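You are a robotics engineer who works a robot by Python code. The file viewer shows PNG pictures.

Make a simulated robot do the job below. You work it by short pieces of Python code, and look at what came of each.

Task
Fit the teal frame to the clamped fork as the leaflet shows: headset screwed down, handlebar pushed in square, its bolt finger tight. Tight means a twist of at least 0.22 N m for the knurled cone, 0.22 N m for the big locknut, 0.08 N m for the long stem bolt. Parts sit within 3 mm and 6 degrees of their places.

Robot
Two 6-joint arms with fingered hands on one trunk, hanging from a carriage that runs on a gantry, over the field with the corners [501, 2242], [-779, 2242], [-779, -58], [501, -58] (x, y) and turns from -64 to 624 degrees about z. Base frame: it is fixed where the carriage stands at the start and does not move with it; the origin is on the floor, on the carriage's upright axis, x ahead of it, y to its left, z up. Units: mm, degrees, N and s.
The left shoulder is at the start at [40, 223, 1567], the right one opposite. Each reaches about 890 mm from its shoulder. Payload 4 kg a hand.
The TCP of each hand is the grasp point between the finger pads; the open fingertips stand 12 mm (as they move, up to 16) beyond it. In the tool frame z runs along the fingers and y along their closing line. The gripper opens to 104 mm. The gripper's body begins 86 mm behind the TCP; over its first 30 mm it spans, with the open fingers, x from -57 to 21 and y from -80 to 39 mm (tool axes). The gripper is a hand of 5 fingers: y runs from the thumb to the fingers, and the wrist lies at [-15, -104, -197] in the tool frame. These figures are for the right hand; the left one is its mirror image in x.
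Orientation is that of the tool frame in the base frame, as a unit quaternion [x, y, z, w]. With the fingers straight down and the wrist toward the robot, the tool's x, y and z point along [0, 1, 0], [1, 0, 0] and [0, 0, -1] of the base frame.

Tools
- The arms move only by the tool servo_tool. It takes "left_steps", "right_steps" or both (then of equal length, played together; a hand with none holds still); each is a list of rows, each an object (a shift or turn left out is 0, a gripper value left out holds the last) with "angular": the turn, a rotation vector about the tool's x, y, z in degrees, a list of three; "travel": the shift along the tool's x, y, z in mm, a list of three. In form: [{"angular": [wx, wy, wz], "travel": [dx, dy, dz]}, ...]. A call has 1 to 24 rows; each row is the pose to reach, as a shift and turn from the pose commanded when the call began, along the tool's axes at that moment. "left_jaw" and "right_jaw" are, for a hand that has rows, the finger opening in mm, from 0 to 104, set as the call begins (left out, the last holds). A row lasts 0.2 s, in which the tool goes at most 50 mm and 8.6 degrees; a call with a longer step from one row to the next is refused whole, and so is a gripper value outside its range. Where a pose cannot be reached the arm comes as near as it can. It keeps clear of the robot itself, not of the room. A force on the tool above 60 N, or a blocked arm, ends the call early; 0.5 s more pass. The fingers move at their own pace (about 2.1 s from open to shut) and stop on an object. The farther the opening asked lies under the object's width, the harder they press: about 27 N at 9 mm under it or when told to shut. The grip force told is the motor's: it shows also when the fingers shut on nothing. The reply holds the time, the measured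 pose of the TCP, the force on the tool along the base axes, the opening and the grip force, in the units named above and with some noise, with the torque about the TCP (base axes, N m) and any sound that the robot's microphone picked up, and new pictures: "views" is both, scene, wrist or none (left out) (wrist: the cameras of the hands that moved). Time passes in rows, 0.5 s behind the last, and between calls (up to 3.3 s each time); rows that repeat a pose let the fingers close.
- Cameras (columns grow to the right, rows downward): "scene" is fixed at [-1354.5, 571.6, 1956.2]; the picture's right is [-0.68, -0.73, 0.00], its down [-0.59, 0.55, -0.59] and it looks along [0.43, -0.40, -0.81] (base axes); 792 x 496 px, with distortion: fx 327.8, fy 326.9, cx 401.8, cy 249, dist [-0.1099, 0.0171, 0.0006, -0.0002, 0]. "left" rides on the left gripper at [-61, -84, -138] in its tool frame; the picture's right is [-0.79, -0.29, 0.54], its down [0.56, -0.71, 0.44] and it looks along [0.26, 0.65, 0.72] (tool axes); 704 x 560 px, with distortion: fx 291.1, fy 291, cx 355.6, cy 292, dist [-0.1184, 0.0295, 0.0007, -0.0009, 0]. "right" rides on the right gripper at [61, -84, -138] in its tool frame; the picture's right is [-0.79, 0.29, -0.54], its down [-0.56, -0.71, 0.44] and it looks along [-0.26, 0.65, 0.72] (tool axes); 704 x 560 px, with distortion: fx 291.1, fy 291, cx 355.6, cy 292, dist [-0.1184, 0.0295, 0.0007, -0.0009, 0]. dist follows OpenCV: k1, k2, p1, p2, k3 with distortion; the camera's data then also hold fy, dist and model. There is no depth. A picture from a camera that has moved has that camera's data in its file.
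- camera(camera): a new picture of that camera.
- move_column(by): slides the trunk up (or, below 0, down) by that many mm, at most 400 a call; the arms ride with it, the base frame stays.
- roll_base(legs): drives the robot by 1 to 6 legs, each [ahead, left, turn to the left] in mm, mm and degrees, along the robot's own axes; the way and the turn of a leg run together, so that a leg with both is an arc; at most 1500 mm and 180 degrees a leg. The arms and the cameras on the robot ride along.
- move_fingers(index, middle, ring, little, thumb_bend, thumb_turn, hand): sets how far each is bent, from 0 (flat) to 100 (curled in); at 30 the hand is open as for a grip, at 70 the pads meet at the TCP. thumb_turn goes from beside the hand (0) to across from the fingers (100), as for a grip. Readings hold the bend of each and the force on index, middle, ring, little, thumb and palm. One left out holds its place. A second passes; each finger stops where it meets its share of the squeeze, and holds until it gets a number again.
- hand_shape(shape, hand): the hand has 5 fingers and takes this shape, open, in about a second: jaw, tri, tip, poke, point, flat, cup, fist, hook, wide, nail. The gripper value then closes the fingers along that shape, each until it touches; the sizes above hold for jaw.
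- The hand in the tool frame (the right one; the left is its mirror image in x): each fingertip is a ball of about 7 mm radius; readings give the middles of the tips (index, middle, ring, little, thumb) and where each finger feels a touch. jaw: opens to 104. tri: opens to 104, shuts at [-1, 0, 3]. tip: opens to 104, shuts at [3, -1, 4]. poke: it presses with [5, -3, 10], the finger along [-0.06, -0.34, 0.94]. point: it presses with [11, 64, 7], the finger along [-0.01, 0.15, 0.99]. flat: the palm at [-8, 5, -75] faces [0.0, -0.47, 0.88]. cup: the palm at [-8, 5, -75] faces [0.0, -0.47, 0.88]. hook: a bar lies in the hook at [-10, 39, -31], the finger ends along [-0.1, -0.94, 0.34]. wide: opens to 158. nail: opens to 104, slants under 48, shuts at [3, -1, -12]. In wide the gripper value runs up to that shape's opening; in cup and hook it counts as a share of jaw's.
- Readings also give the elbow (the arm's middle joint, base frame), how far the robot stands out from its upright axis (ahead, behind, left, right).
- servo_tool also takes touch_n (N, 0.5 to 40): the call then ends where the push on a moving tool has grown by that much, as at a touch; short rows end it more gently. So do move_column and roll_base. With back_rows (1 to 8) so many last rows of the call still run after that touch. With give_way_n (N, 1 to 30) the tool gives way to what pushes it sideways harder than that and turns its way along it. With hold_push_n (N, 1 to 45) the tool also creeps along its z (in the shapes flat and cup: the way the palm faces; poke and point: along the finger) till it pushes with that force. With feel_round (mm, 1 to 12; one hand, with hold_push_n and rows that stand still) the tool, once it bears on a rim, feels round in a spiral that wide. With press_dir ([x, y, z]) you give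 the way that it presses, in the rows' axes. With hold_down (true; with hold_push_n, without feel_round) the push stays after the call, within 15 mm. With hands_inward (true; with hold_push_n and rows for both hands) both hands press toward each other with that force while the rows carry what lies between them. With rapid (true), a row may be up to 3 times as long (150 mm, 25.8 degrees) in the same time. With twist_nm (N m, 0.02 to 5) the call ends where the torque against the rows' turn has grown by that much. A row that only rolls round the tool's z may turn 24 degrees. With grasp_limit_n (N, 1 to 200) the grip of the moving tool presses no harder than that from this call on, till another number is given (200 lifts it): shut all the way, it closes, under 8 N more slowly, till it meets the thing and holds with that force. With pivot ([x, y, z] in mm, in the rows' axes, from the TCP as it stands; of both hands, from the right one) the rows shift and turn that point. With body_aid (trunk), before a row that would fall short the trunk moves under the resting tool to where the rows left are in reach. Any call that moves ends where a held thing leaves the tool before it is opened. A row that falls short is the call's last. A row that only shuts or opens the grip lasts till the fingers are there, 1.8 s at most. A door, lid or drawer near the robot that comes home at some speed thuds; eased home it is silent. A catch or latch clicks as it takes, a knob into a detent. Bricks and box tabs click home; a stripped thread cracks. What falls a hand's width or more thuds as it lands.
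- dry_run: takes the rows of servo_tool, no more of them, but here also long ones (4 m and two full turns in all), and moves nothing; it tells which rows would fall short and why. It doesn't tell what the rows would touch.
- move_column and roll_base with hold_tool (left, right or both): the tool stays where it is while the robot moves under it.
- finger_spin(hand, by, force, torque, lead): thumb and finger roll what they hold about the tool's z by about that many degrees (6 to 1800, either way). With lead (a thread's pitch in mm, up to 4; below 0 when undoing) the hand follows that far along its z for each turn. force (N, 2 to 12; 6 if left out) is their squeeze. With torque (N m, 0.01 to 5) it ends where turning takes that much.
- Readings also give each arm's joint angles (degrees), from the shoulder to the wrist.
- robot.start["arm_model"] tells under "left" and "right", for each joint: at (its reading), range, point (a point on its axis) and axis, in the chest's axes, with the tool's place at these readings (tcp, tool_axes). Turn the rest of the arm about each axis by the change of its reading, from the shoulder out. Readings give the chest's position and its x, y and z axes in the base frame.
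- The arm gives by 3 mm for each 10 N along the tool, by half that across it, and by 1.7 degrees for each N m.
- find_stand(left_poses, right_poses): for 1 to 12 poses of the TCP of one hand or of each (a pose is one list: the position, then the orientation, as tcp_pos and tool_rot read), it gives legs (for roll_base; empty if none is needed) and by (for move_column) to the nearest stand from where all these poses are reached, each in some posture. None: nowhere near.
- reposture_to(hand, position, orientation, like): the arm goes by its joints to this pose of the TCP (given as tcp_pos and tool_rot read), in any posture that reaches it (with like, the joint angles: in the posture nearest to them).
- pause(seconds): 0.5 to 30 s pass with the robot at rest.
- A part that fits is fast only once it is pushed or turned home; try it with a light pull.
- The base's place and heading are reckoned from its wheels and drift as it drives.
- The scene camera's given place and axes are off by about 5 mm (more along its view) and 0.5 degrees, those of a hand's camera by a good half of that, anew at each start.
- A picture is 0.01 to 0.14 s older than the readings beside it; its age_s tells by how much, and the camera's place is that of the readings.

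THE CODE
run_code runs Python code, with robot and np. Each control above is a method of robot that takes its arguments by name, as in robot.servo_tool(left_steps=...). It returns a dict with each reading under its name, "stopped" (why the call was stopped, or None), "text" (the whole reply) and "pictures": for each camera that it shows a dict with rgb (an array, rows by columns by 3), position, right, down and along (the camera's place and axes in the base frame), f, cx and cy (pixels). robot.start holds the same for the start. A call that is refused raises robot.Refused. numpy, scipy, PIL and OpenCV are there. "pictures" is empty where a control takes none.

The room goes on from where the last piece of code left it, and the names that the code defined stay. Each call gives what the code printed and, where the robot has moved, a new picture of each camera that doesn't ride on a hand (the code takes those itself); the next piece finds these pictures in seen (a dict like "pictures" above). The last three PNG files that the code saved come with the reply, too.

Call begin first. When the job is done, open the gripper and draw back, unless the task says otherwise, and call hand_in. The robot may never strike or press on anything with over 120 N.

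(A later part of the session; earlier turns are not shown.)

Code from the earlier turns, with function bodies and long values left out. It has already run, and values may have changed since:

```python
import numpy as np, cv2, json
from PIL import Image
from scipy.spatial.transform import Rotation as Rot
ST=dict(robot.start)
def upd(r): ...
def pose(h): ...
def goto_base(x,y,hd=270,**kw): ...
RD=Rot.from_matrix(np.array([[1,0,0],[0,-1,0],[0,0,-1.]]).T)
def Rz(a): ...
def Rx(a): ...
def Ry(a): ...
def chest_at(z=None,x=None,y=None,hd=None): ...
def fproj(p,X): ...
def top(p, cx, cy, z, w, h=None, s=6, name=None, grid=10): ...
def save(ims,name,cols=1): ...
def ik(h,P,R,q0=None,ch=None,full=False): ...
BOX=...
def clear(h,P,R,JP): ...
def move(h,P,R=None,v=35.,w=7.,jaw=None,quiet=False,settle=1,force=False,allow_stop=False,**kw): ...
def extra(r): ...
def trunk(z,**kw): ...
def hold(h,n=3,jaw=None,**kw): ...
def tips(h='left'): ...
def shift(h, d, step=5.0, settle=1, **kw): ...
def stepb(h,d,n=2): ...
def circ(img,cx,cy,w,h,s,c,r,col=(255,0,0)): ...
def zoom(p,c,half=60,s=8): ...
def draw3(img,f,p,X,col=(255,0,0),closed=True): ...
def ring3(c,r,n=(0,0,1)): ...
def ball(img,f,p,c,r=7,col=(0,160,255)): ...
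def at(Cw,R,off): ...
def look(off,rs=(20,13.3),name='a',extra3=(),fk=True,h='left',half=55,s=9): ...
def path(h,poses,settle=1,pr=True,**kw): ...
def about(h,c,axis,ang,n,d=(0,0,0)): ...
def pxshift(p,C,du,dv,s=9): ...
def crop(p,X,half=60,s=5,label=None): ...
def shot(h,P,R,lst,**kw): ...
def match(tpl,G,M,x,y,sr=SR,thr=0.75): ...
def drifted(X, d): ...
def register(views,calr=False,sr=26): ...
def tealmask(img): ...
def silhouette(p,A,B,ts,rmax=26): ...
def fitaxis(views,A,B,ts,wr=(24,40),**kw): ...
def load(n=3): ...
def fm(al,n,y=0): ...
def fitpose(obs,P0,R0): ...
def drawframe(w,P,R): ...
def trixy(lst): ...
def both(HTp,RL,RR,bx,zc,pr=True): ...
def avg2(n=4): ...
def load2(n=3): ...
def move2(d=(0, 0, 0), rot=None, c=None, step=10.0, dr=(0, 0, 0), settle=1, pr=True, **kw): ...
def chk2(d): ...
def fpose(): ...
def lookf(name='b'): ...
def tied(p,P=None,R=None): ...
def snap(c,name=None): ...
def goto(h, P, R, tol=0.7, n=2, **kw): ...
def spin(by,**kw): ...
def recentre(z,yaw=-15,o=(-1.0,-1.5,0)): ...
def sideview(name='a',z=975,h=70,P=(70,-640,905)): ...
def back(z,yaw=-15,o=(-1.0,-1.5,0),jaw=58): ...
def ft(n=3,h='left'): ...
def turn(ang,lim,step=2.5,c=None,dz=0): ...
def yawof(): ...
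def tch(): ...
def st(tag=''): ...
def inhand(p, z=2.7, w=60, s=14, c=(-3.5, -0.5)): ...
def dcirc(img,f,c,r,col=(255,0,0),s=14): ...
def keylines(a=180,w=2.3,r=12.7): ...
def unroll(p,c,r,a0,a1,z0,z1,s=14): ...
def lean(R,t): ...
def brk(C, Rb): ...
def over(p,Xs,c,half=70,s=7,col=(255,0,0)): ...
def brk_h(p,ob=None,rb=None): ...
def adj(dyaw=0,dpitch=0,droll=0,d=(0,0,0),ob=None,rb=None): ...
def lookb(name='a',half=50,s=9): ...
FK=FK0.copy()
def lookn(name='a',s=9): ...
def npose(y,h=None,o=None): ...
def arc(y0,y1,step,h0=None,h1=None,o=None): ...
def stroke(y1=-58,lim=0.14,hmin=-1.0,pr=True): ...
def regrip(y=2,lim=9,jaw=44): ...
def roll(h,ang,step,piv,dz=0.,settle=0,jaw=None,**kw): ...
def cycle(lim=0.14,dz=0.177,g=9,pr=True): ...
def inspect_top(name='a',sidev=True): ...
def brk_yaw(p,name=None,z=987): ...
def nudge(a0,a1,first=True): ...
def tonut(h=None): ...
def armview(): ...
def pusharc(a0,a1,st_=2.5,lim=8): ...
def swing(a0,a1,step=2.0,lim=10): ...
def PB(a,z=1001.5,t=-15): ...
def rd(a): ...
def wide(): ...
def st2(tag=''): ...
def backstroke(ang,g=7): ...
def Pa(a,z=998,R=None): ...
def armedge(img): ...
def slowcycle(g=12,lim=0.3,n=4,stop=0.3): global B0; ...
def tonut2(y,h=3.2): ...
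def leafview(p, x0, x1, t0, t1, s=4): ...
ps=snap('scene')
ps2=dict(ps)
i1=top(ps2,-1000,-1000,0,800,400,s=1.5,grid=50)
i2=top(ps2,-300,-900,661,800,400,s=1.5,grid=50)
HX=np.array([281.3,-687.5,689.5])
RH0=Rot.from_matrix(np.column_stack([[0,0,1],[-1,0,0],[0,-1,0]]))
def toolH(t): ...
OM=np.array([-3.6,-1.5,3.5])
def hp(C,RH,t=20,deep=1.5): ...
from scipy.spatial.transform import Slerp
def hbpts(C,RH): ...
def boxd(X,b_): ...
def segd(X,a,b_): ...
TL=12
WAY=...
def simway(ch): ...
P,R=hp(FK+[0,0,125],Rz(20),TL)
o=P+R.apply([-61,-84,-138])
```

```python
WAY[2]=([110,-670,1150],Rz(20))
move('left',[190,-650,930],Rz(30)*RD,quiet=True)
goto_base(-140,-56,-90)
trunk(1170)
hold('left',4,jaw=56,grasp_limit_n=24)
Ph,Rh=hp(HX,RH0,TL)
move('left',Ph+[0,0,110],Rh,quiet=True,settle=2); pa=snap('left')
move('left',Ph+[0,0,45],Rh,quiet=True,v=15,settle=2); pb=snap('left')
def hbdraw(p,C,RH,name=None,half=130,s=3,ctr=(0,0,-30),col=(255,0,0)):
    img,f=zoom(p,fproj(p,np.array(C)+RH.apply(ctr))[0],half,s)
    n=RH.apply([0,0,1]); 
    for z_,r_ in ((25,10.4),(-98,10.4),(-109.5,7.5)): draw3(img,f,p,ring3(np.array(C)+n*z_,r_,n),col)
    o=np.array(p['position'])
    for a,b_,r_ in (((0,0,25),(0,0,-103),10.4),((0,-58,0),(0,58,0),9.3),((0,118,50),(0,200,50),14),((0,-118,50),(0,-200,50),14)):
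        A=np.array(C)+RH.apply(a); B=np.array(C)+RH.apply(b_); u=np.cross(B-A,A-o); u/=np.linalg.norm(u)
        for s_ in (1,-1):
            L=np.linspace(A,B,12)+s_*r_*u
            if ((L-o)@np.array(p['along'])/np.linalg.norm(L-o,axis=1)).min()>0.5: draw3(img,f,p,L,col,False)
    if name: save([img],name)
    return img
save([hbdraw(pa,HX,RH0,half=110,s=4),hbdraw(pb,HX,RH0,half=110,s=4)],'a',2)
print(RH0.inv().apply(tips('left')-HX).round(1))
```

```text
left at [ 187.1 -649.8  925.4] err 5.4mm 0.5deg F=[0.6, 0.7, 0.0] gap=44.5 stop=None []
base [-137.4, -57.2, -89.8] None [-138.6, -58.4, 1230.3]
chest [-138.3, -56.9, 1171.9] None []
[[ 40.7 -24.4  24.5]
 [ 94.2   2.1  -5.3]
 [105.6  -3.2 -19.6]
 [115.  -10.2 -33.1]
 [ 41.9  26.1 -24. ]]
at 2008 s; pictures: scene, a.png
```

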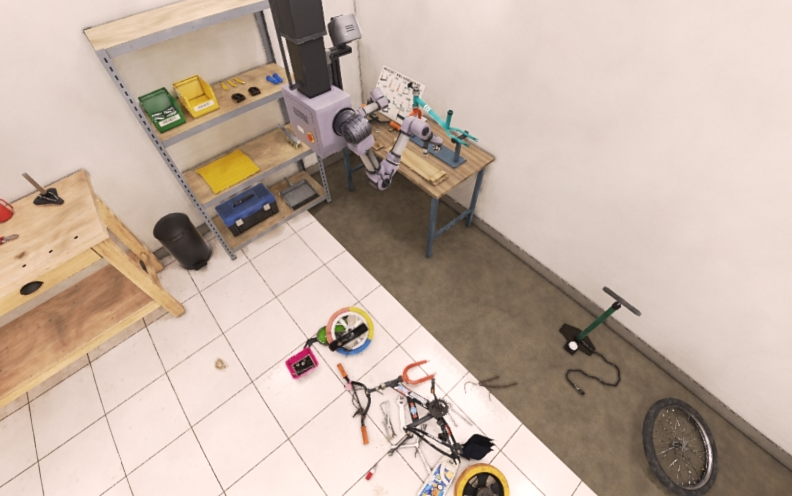

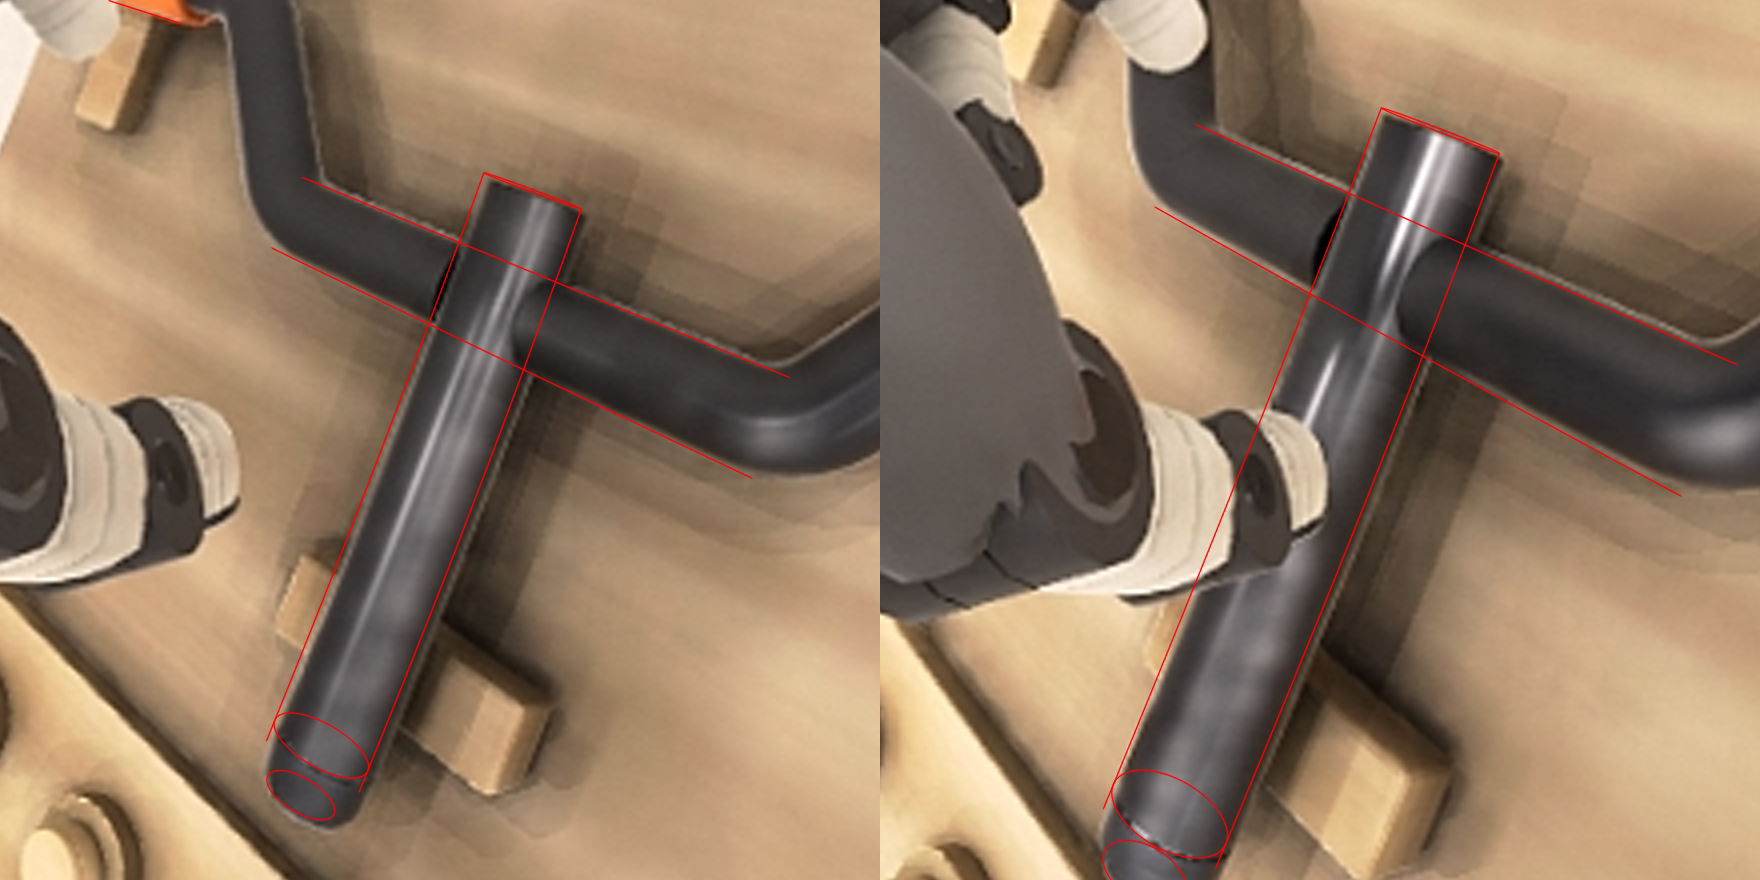

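```python
HX=HX+[-0.3,0.3,-0.3]; Ph,Rh=hp(HX,RH0,TL)
move('left',Ph+[0,0,4],Rh,quiet=True,v=8,touch_n=4)
goto('left',Ph,Rh,n=2,touch_n=4); B0=ft(5); print('B0',B0)
pa=snap('left')
r=hold('left',8,jaw=10,grasp_limit_n=25); st2('grip')
print(RH0.inv().apply(tips('left')-HX).round(1)[[0,4]])
pb=snap('left'); save([hbdraw(pa,HX,RH0,half=110,s=4),hbdraw(pb,HX,RH0,half=110,s=4)],'a',2)
P,R=pose('left'); T=[t for t in ST['left_touch'] if t is not None]; print(RH0.inv().apply(P+R.apply(np.array(T))-HX).round(1))
```

```text
goto [ 283.2 -686.3  693.1] err [ 0.1  1.  -1.2] 0.41
B0 [ 0.1  0.4  0.3  0.  -0.   0. ]
grip 2016.0 z 693.5 gap 26.1 tipdist 41.6 24.3 23.7 F [0.8, 0.8, 0.8] Tz 0.37 ['left_touch: [[-8.7, 15.9, 4.1], -, -, -, [0.2, -18.0, 4.1]]']
[[ -0.4 -15.4  14.2]
 [  0.5  15.  -14.3]]
[[ -0.6 -10.9  13.9]
 [  0.1  11.1 -13.3]]
at 2016 s; pictures: scene, a.png
```

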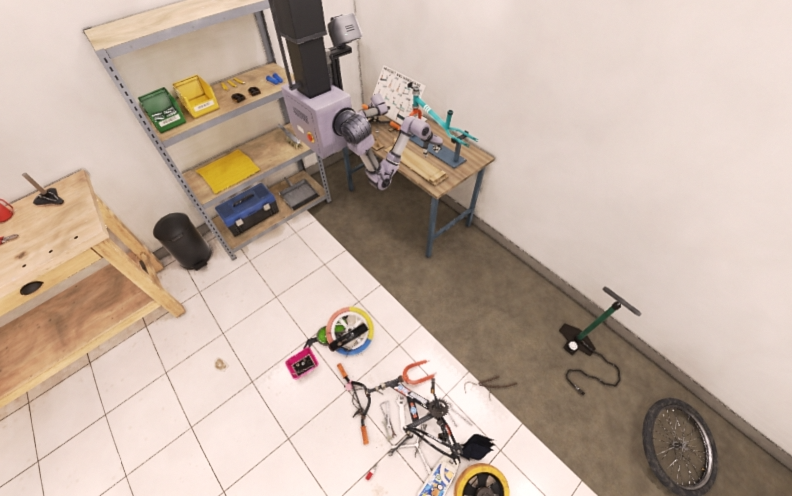

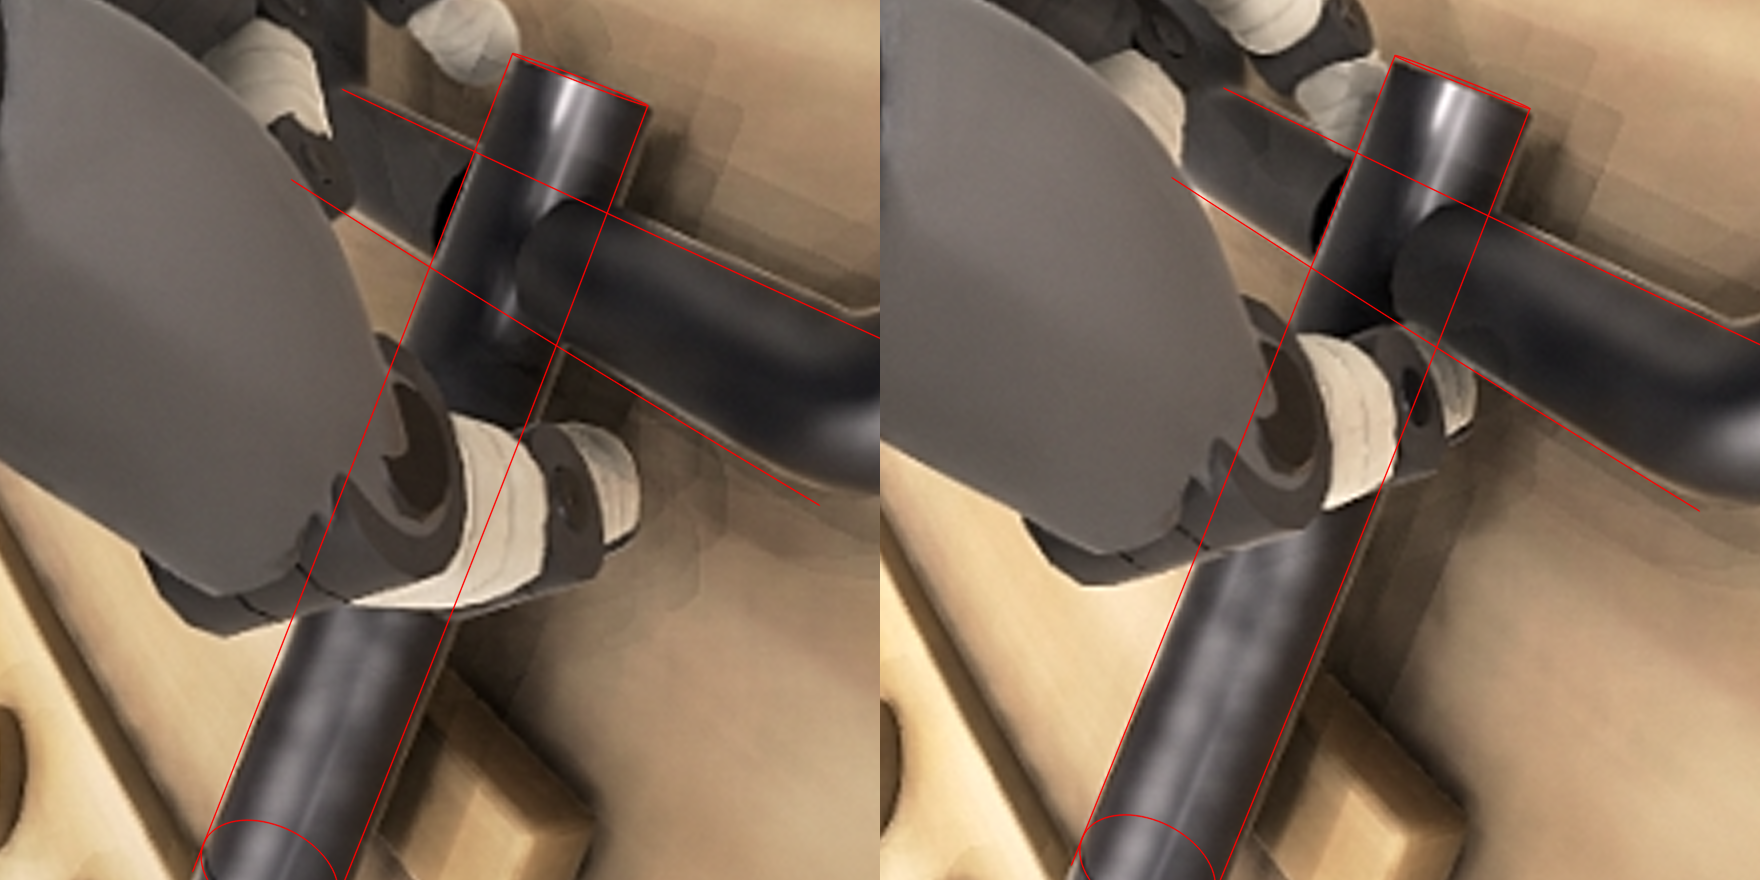

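```python
for i in range(6):
    d=ft(2)-B0; print(d.round(2).tolist(),tch(),ST['left_finger forces'])
    if abs(d[5])<0.06: break
    path('left',about('left',HX,[0,0,1],np.sign(d[5])*1.2,1),pr=False)
pa=snap('left'); P,R=pa['tcp']; OH=R.inv().apply(HX-P); RHt=R.inv()*RH0
def hb_h(p=None):
    P,R=p['tcp'] if p else pose('left'); return P+R.apply(OH),R*RHt
r=shift('left',[0,0,12],step=1.5); d=ft(4)-B0; print('load',d.round(3).tolist()); st2()
pb=snap('left'); save([hbdraw(pa,HX,RH0,half=140,s=3),hbdraw(pb,*hb_h(pb),half=140,s=3)],'a',2)
```

```text
[0.1, 0.23, 1.71, -0.02, -0.01, 0.36] ['left_touch: [[-8.0, 16.1, 4.9], -, -, -, [-0.6, -17.3, 3.5]]'] [24.3, 0.1, 0.0, 0.0, 23.7, 0.0]
[-1.2, -0.42, 1.56, -0.02, -0.02, 0.3] ['left_touch: [[-8.6, 16.2, 3.9], -, -, -, [1.7, -18.2, 3.6]]'] [24.0, 0.0, 0.0, 0.1, 23.8, 0.1]
[-0.45, -0.57, 1.76, -0.04, -0.02, 0.27] ['left_touch: [[-8.5, 15.5, 3.2], -, -, -, [0.6, -18.1, 4.6]]'] [23.8, 0.0, 0.0, 0.1, 23.5, 0.0]
[-1.45, -0.27, 3.06, -0.05, -0.03, 0.24] ['left_touch: [[-8.9, 15.6, 4.1], -, -, -, [1.4, -17.8, 4.6]]'] [24.2, 0.0, 0.1, 0.0, 23.5, 0.0]
[-0.8, -2.27, 1.46, -0.06, -0.06, 0.17] ['left_touch: [[-6.9, 16.2, 4.1], -, -, -, [2.4, -17.5, 3.6]]'] [26.9, 0.1, 0.1, 0.0, 24.4, 0.0]
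[-1.25, -0.92, 0.61, -0.05, -0.04, 0.03] ['left_touch: [[-6.7, 14.4, 3.4], -, -, -, [2.7, -18.2, 4.6]]'] [27.1, 0.0, 0.0, 0.0, 26.3, 0.0]
left [283.3, -685.1, 702.9] F=[-0.8, -0.6, -4.0] T=[0.13, 0.07, -0.03] gap=21.7 ff=[29.3, 0.0, 0.0, 0.0, 28.7, 0.1] stop=None []
load [-0.45, -0.145, -4.69, 0.091, 0.118, -0.053]
 2029.0 z 702.7 gap 21.2 tipdist 38.0 30.3 28.9 F [-0.3  0.3 -4.3] Tz -0.052500000000000005 ['left_touch: [[-5.7, 16.6, 5.7], -, -, -, [0.2, -16.6, 4.2]]']
at 2029 s; pictures: scene, a.png
```

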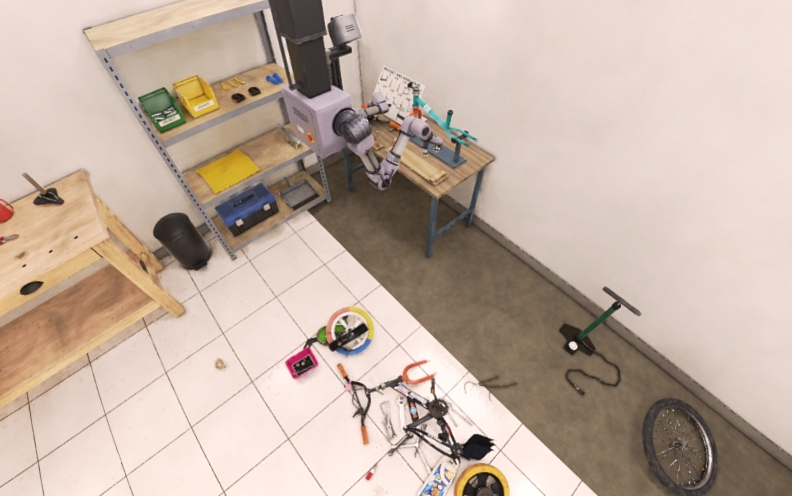

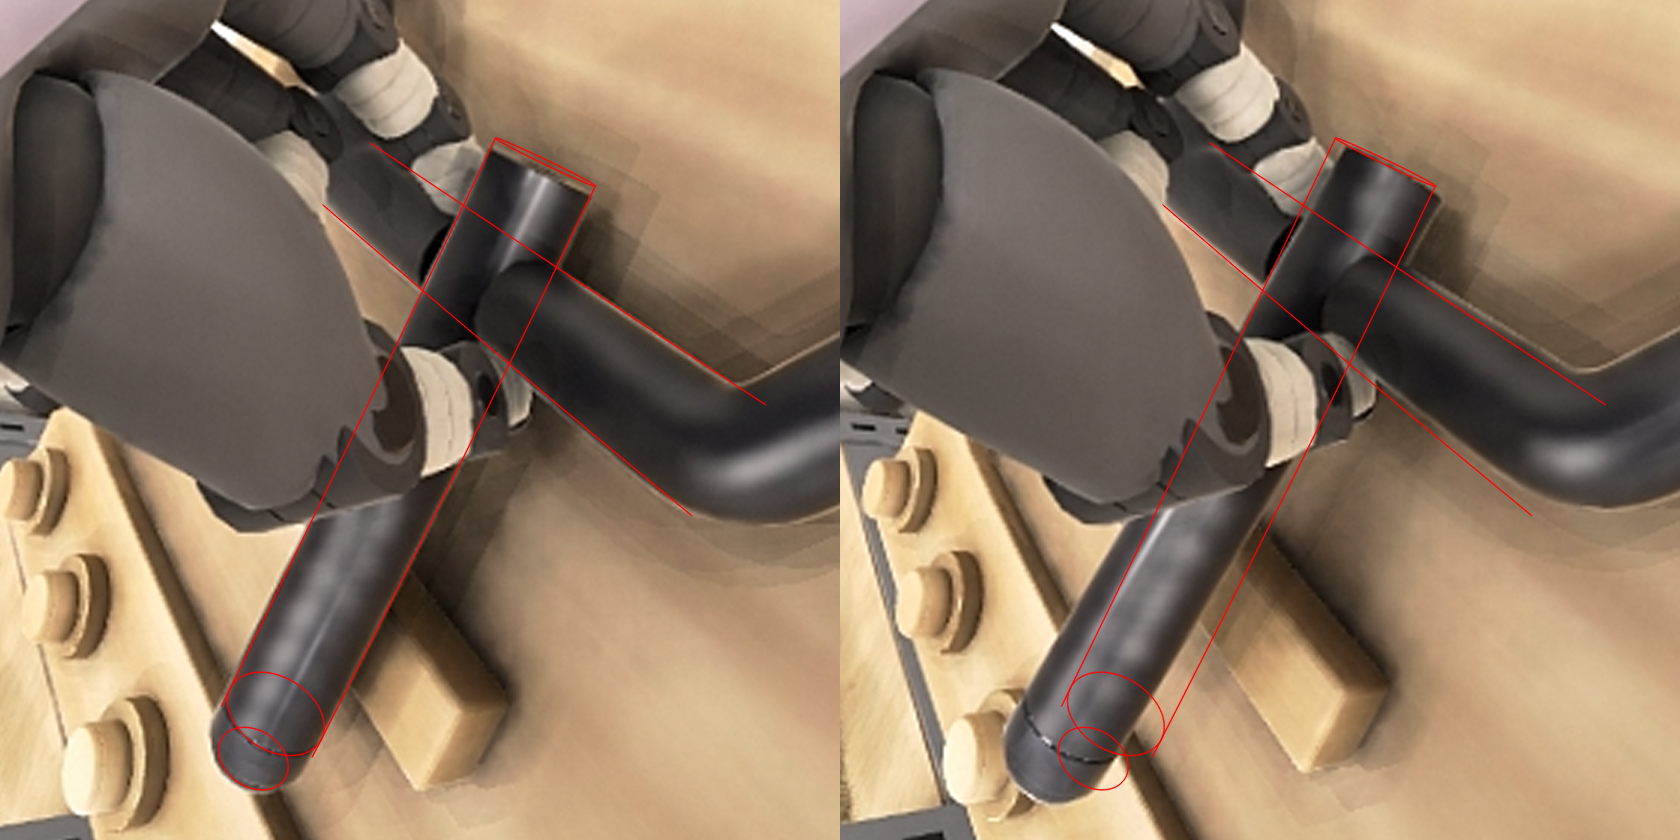

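```python
def tq(n=8,tag=''):
    d=ft(n)-B0; P,R=pose('left'); T=np.array(ST['left_fingertips']); c=R.apply(T[0]-T[4]); c/=np.linalg.norm(c); m=P+R.apply((T[0]+T[4])/2)
    Tm=d[3:]+np.cross((P-m)/1000,d[:3]); print(tag,'z %.1f'%P[2],'F',d[:3].round(2).tolist(),'Tmid',Tm.round(3).tolist(),'about closing %.3f'%(Tm@c),'tipdist %.1f'%np.linalg.norm(T[0]-T[4]),tch()); return d
tq(8,'now')
shift('left',[0,0,3],step=1); tq(8,'up')
shift('left',[0,0,-5],step=1); tq(8,'down')
p=snap('left'); save([p['rgb']],'a')
```

```text
now z 702.8 F [-0.15, -0.63, -4.79] Tmid [0.067, 0.12, 0.006] about closing -0.032 tipdist 38.1 ['left_touch: [[-6.6, 15.8, 5.9], -, -, -, [0.7, -17.0, 3.3]]']
left [282.9, -685.1, 705.0] F=[0.6, 0.6, -5.2] T=[0.08, 0.08, 0.02] gap=20.8 ff=[29.2, 0.1, 0.1, 0.0, 28.5, 0.0] stop=None []
up z 704.9 F [-0.01, -0.32, -4.9] Tmid [0.07, 0.135, 0.005] about closing -0.043 tipdist 38.7 ['left_touch: [[-5.4, 16.0, 7.4], -, -, -, [0.2, -16.9, 4.0]]']
left [283.5, -686.7, 700.6] F=[-0.6, 0.8, -2.2] T=[-0.01, 0.13, -0.04] gap=20.5 ff=[33.6, 0.0, 0.0, 0.1, 30.4, 0.1] stop=None []
down z 700.5 F [0.3, 0.1, -3.01] Tmid [0.011, 0.126, -0.064] about closing -0.077 tipdist 39.5 ['left_touch: [[-5.8, 15.6, 6.8], -, -, -, [0.2, -17.8, 4.0]]']
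at 2044 s; pictures: scene, a.png
```

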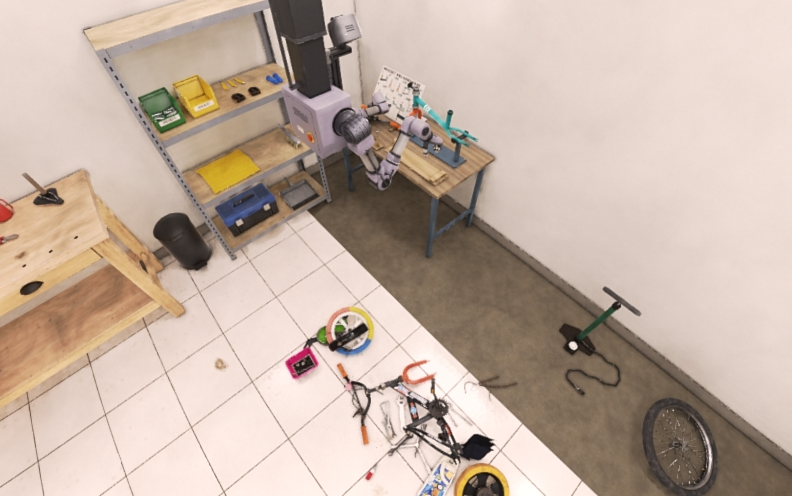

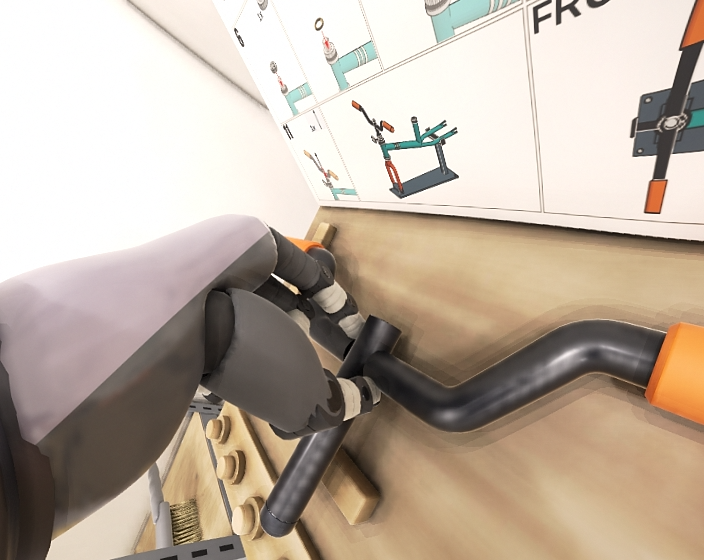

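```python
r=hold('left',3,jaw=10,grasp_limit_n=12); st2()
r=shift('left',[0,0,-7],step=1,touch_n=9); st2()
r=hold('left',8,jaw=56); st2()
r=shift('left',[0,0,100],step=8)
pa=snap('left')
save([hbdraw(pa,HX,RH0,half=170,s=3,ctr=(0,0,0))],'a'); save([top(pa,285,-680,689,440,240,s=3.0,grid=20)],'b')
```

```text
2044.9 z 700.0 gap 20.1 tipdist 39.3 20.6 19.9 F [0.0, 0.3, -3.6] Tz -0.03 ['left_touch: [[-6.0, 15.2, 7.0], -, -, -, [-1.3, -19.1, 4.6]]']
left [284.0, -684.9, 696.1] F=[-0.6, 1.6, 1.8] T=[-0.1, -0.05, -0.01] gap=22.1 ff=[20.2, 0.1, 0.1, 0.0, 17.2, 0.0] stop=None []
 2046.7 z 696.1 gap 22.1 tipdist 40.4 20.2 17.2 F [-0.6, 1.6, 1.8] Tz -0.01 ['left_touch: [[-5.5, 14.2, 6.5], -, -, -, [-1.0, -19.4, 4.5]]']
 2049.7 z 694.4 gap 57.8 tipdist 69.7 0.0 0.0 F [-0.2, -0.2, 0.7] Tz 0.01 []
left [284.6, -686.0, 795.8] F=[-0.4, 0.6, -0.3] T=[0.0, -0.01, 0.02] gap=57.8 ff=[0.0, 0.1, 0.1, 0.0, 0.0, 0.1] stop=None []
at 2053 s; pictures: scene, a.png, b.png
```

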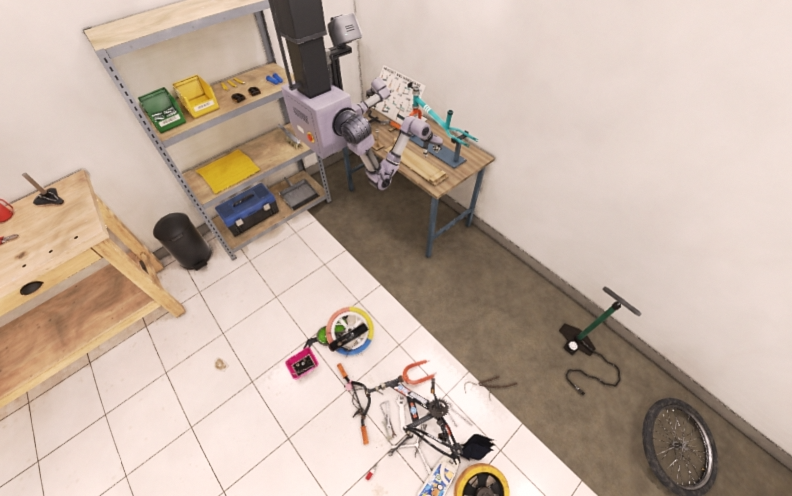

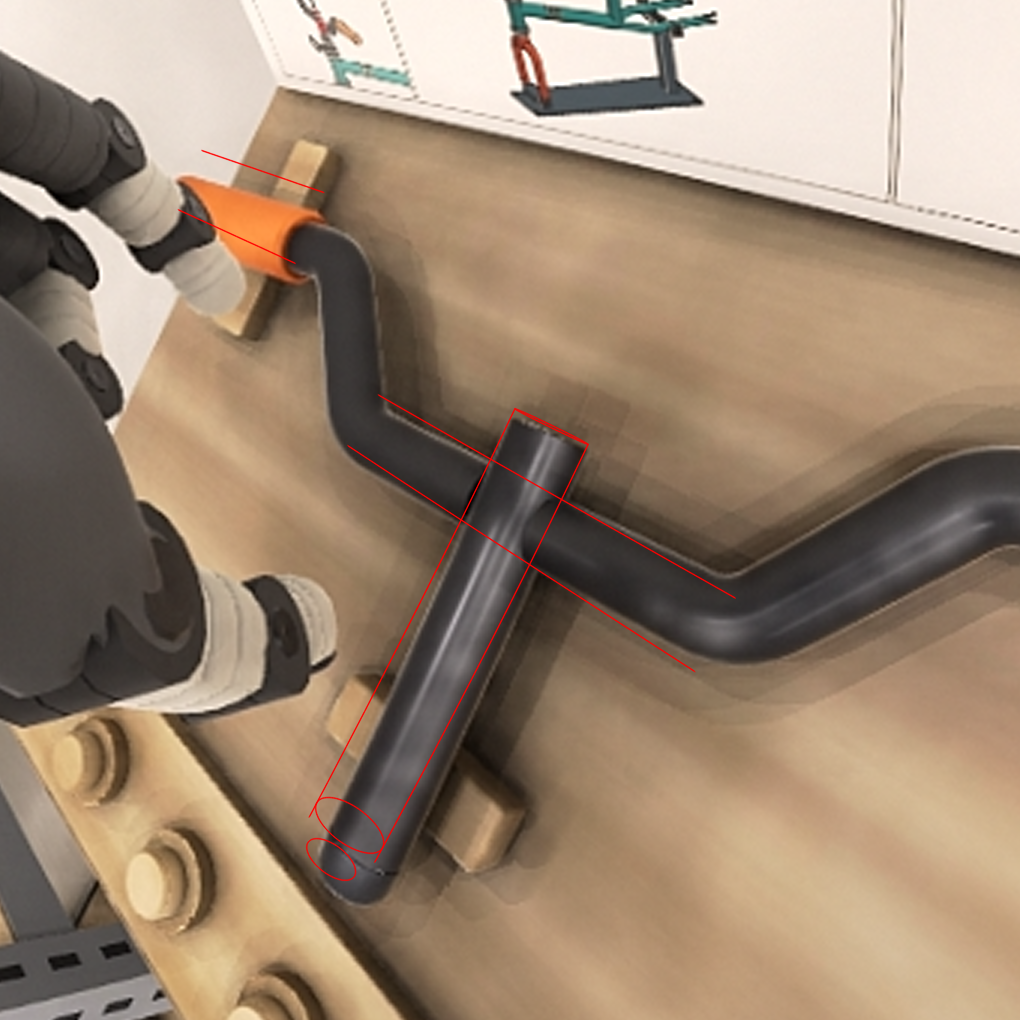

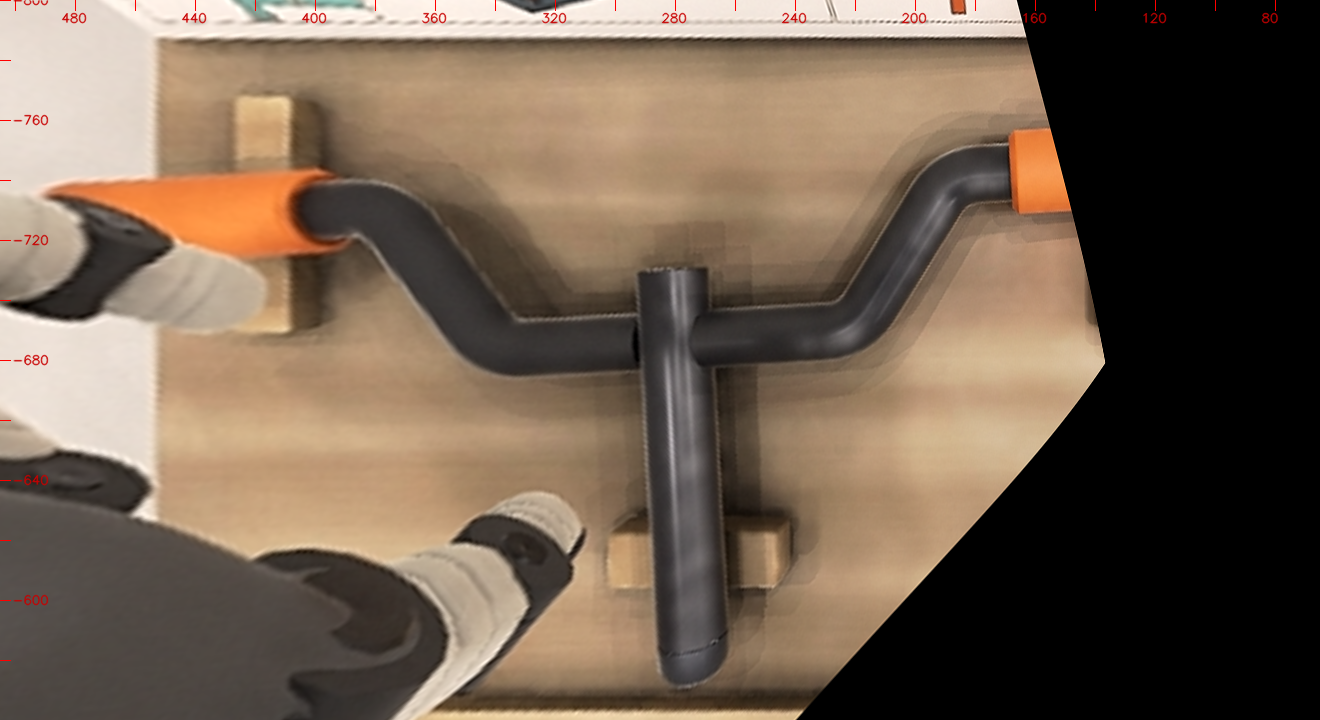

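```python
ra=np.radians(-2.9); HX=np.array([280.0,-686.0,689.2]); RH0=Rz(2.9)*Rot.from_matrix(np.column_stack([[0,0,1],[-1,0,0],[0,-1,0]]))
def toolH(t,k=0.15):
    c=np.array([0,-1.,0]); t=np.radians(t); a=np.array([-np.cos(t),0,-np.sin(t)])
    x0=np.cross(c,a); m=np.sqrt(1-k*k)
    return Rot.from_matrix(np.column_stack([m*x0-k*c,k*x0+m*c,a]))
OM=np.array([-3.3,-1.0,3.5]); ZP=18.3
def hp(C,RH,t=4,deep=1.5):
    R=RH*toolH(t); return np.array(C)+RH.apply([-deep,0,ZP])-R.apply(OM),R
TL=4
WAY=[(HX,RH0),(HX+[0,20,170],RH0),([110,-670,1150],Rz(20)),(FK+[0,0,135],Rz(20)),(FK+[0,0,95],Rz(20)),(FK+[0,0,95],Rz(0)),(FK+[0,0,55],Rz(0))]
simway(chest_at(1120,-138,-57,-90))
r=upd(robot.move_fingers(hand='left',ring=48)); print(ST['left_fingertips'],ST['left_bend'],extra(r))
save([hbdraw(pa,HX,RH0,half=170,s=3,ctr=(0,0,0))],'a')
```

```text
[ 280. -681.  732.] [ 63.   4.   0.  14. -35. -88. 101.] 0.0 58 leaf | bar 56 table arm 146
[ 280. -676.  774.] [ 58.   4.   0.  31. -35. -98.  94.] 0.0 63 leaf | bar 98 table arm 146
[ 280. -671.  817.] [  58.    4.    0.   40.  -36. -105.   89.] 0.0 68 leaf | bar 125 leaf arm 146
[ 280. -666.  859.] [  59.    4.    0.   45.  -37. -110.   85.] 0.0 84 leaf | bar 130 leaf arm 146
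[ 238. -667.  932.] [  52.    6.    0.   82.  -20. -114.   76.] 10.3 128 bolt | bar 97 leaf arm 146
[ 195. -668. 1005.] [  49.   13.    0.  104.    9. -114.   83.] 10.3 147 bolt | bar 59 leaf arm 146
[ 152. -669. 1077.] [ 44.  25.   0. 116.  39. -98.  95.] 0.0 156 shelf | bar 126 wall arm 146
[ 110. -670. 1150.] [ 41.  32.   0. 116.  59. -70.  92.] 0.0 119 shelf | bar 113 wall arm 146
[  78. -698. 1146.] [ 45.  21.   0. 112.  51. -74.  88.] 0.0 180 shelf | bar 85 wall arm 146
[  46. -726. 1143.] [ 48.  12.   0. 107.  44. -75.  83.] 0.0 144 bolt | bar 57 wall arm 146
[  14. -755. 1139.] [ 51.   5.   0. 100.  39. -74.  80.] 0.0 124 bolt | bar 28 wall arm 146
[ -18. -783. 1136.] [ 54.  -1.   0.  93.  34. -71.  76.] 0.0 120 bolt | bar 0 wall arm 146
[ -18. -783. 1126.] [ 53.  -1.   0.  93.  34. -70.  76.] 0.0 118 bolt | bar 0 wall arm 146
[ -18. -783. 1116.] [ 52.  -1.   0.  94.  35. -69.  75.] 0.0 115 bolt | bar 0 wall arm 146
[ -18. -783. 1106.] [ 50.  -1.   0.  94.  35. -68.  74.] 0.0 110 brk | bar 0 wall arm 146
[ -18. -783. 1096.] [ 49.  -1.   0.  94.  35. -68.  74.] 0.0 103 brk | bar 0 wall arm 146
[ -18. -783. 1096.] [ 51.   2.   0.  91.  43. -68.  70.] 0.0 101 brk | bar -5 wall arm 146
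[ -18. -783. 1096.] [ 53.   5.   0.  87.  51. -69.  66.] 0.0 99 brk | bar -9 wall arm 146
[ -18. -783. 1096.] [ 55.   6.   0.  82.  58. -71.  62.] 0.0 97 brk | bar -11 wall arm 146
[ -18. -783. 1096.] [ 58.   8.   0.  77.  65. -73.  57.] 0.0 96 brk | bar -12 wall arm 146
[ -18. -783. 1086.] [ 57.   8.   0.  77.  65. -72.  56.] 0.0 89 brk | bar -12 wall arm 146
[ -18. -783. 1076.] [ 56.   8.   0.  77.  65. -72.  55.] 0.0 83 brk | bar -12 wall arm 146
[ -18. -783. 1066.] [ 55.   8.   0.  77.  66. -71.  54.] 0.0 77 brk | bar -12 wall arm 146
[ -18. -783. 1056.] [ 54.   8.   0.  77.  66. -71.  53.] 0.0 72 brk | bar -12 wall arm 146
[[-8.9, 33.6, 3.7], [9.1, -3.9, -47.1], [26.3, -3.6, -42.6], [42.2, -8.6, -62.3], [0.1, -35.5, 2.8]] [49.0, 93.0, 87.0, 96.0, 47.0, 100.0] []
at 2054 s; pictures: scene, a.png
```

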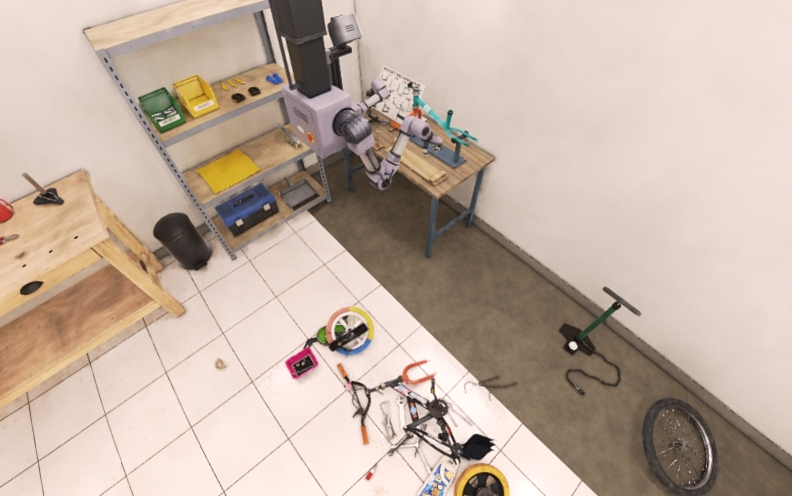

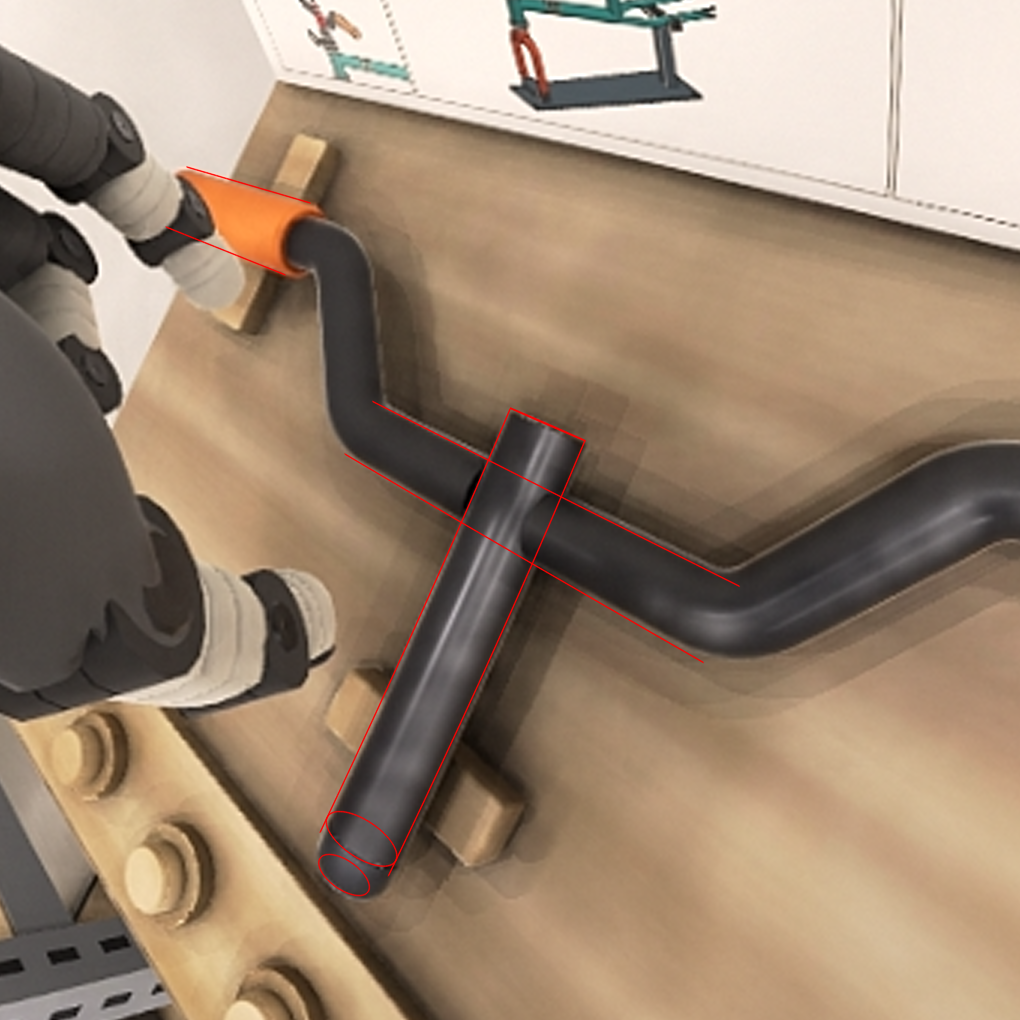

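```python
import inspect
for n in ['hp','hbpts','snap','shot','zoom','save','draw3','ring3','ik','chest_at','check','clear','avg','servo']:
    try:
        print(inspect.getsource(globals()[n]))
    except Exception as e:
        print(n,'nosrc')
print(toolH.as_matrix().round(3) if hasattr(toolH,'as_matrix') else toolH)
print({k:v for k,v in ST.items() if k.startswith('left')})
```

```text
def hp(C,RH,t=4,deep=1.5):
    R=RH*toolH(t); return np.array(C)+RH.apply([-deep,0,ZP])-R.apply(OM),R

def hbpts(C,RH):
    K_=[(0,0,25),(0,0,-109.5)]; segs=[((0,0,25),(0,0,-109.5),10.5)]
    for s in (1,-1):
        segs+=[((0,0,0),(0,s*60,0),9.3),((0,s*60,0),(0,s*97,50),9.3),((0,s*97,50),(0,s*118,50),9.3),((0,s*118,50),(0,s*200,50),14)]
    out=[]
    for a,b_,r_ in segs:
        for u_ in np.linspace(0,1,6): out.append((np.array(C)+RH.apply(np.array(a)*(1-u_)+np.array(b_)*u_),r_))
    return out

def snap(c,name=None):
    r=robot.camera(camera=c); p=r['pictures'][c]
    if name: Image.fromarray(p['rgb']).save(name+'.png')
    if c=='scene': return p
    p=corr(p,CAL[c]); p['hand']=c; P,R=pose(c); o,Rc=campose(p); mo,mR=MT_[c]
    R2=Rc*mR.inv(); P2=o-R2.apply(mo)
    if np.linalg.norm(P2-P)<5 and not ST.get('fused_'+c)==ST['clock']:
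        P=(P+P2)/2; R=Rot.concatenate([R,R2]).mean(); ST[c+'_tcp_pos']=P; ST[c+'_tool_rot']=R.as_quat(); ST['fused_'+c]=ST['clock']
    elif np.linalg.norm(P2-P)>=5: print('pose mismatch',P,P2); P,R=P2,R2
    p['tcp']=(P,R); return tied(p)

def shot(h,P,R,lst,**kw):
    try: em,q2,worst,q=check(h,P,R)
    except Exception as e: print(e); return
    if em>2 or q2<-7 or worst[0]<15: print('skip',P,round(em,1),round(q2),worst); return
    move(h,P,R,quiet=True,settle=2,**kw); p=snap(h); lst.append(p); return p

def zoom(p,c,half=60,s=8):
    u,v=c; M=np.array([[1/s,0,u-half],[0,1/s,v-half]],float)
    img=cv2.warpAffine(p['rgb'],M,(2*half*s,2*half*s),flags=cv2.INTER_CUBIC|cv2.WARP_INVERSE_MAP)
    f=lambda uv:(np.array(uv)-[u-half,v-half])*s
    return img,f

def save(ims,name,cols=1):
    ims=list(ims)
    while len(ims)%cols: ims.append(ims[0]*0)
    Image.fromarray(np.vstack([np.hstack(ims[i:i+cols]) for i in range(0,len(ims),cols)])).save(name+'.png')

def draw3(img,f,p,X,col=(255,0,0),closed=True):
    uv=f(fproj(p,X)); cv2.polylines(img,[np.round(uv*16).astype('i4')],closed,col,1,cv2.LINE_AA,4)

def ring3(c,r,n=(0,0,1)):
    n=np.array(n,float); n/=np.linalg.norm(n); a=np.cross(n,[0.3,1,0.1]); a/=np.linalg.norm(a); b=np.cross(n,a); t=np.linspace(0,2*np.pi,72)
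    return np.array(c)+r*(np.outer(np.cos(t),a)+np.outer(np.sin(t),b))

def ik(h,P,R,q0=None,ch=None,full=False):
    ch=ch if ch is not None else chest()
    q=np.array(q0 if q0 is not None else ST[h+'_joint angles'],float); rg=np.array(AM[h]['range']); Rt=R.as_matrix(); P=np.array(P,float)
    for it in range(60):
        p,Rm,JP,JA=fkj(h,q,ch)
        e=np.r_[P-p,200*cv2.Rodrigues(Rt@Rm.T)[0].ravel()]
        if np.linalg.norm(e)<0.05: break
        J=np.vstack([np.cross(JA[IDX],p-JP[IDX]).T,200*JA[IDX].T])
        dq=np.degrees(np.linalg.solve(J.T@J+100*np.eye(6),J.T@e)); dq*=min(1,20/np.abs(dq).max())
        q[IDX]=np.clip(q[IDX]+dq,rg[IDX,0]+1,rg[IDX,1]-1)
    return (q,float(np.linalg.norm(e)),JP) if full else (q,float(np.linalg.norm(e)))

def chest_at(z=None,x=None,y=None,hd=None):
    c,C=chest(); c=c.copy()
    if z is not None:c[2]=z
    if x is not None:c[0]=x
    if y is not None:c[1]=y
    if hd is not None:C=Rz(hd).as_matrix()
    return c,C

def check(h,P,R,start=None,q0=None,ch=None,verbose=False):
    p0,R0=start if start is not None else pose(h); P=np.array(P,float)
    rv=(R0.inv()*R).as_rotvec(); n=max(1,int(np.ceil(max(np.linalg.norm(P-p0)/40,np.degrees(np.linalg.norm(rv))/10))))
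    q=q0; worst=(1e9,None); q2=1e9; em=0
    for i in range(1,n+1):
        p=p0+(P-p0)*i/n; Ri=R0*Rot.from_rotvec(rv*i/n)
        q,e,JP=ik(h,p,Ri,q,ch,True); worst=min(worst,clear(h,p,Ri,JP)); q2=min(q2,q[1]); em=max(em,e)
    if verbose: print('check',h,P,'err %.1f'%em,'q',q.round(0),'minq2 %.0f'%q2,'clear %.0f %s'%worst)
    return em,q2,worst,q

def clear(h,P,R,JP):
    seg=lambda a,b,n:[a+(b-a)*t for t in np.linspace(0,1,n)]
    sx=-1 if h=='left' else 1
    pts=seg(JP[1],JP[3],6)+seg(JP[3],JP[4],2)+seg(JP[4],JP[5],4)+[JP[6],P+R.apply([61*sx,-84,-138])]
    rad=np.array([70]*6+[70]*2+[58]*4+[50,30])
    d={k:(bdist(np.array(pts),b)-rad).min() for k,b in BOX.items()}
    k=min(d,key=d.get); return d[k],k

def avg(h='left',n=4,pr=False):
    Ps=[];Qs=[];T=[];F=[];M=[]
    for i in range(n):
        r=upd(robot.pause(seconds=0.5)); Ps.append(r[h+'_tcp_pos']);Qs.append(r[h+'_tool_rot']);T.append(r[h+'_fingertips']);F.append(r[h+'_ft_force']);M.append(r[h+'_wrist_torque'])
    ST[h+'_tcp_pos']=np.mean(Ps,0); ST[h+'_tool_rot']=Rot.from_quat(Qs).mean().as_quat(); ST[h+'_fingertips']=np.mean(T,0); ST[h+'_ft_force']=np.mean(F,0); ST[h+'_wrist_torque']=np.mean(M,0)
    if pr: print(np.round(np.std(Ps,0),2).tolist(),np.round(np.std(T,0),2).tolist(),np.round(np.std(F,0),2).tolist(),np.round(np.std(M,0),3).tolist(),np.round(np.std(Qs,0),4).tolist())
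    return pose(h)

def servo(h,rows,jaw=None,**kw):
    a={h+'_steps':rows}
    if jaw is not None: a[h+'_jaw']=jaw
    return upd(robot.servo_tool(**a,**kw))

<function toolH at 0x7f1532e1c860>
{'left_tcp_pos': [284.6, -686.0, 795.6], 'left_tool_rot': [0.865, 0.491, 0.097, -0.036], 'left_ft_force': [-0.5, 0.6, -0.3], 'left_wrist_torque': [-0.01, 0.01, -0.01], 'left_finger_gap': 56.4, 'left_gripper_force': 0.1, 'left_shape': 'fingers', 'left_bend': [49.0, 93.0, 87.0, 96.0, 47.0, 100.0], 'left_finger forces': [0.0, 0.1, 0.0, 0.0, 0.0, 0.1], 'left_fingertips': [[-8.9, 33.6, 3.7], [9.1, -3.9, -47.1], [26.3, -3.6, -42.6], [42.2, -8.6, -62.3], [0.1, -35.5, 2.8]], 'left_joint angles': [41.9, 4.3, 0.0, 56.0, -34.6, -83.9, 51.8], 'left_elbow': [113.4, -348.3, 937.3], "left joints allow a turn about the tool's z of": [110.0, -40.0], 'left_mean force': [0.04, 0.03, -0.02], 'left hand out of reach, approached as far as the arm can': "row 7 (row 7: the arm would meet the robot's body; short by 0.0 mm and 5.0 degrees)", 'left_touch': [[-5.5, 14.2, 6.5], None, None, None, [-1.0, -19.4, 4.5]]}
at 2054 s; pictures: none, as the robot has not moved
```

```python
ps=snap('scene'); pl=snap('left'); pr_=snap('right')
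img,f=zoom(ps,fproj(ps,np.array([50,-700,850.]))[0],130,5)
Image.fromarray(img).save('a.png')
Image.fromarray(np.hstack([pl['rgb'],pr_['rgb']])).save('b.png')
hbdraw(pl,HX,RH0,'c',half=170,s=3)
```

```text
at 2054 s; pictures: a.png, b.png, c.png
```

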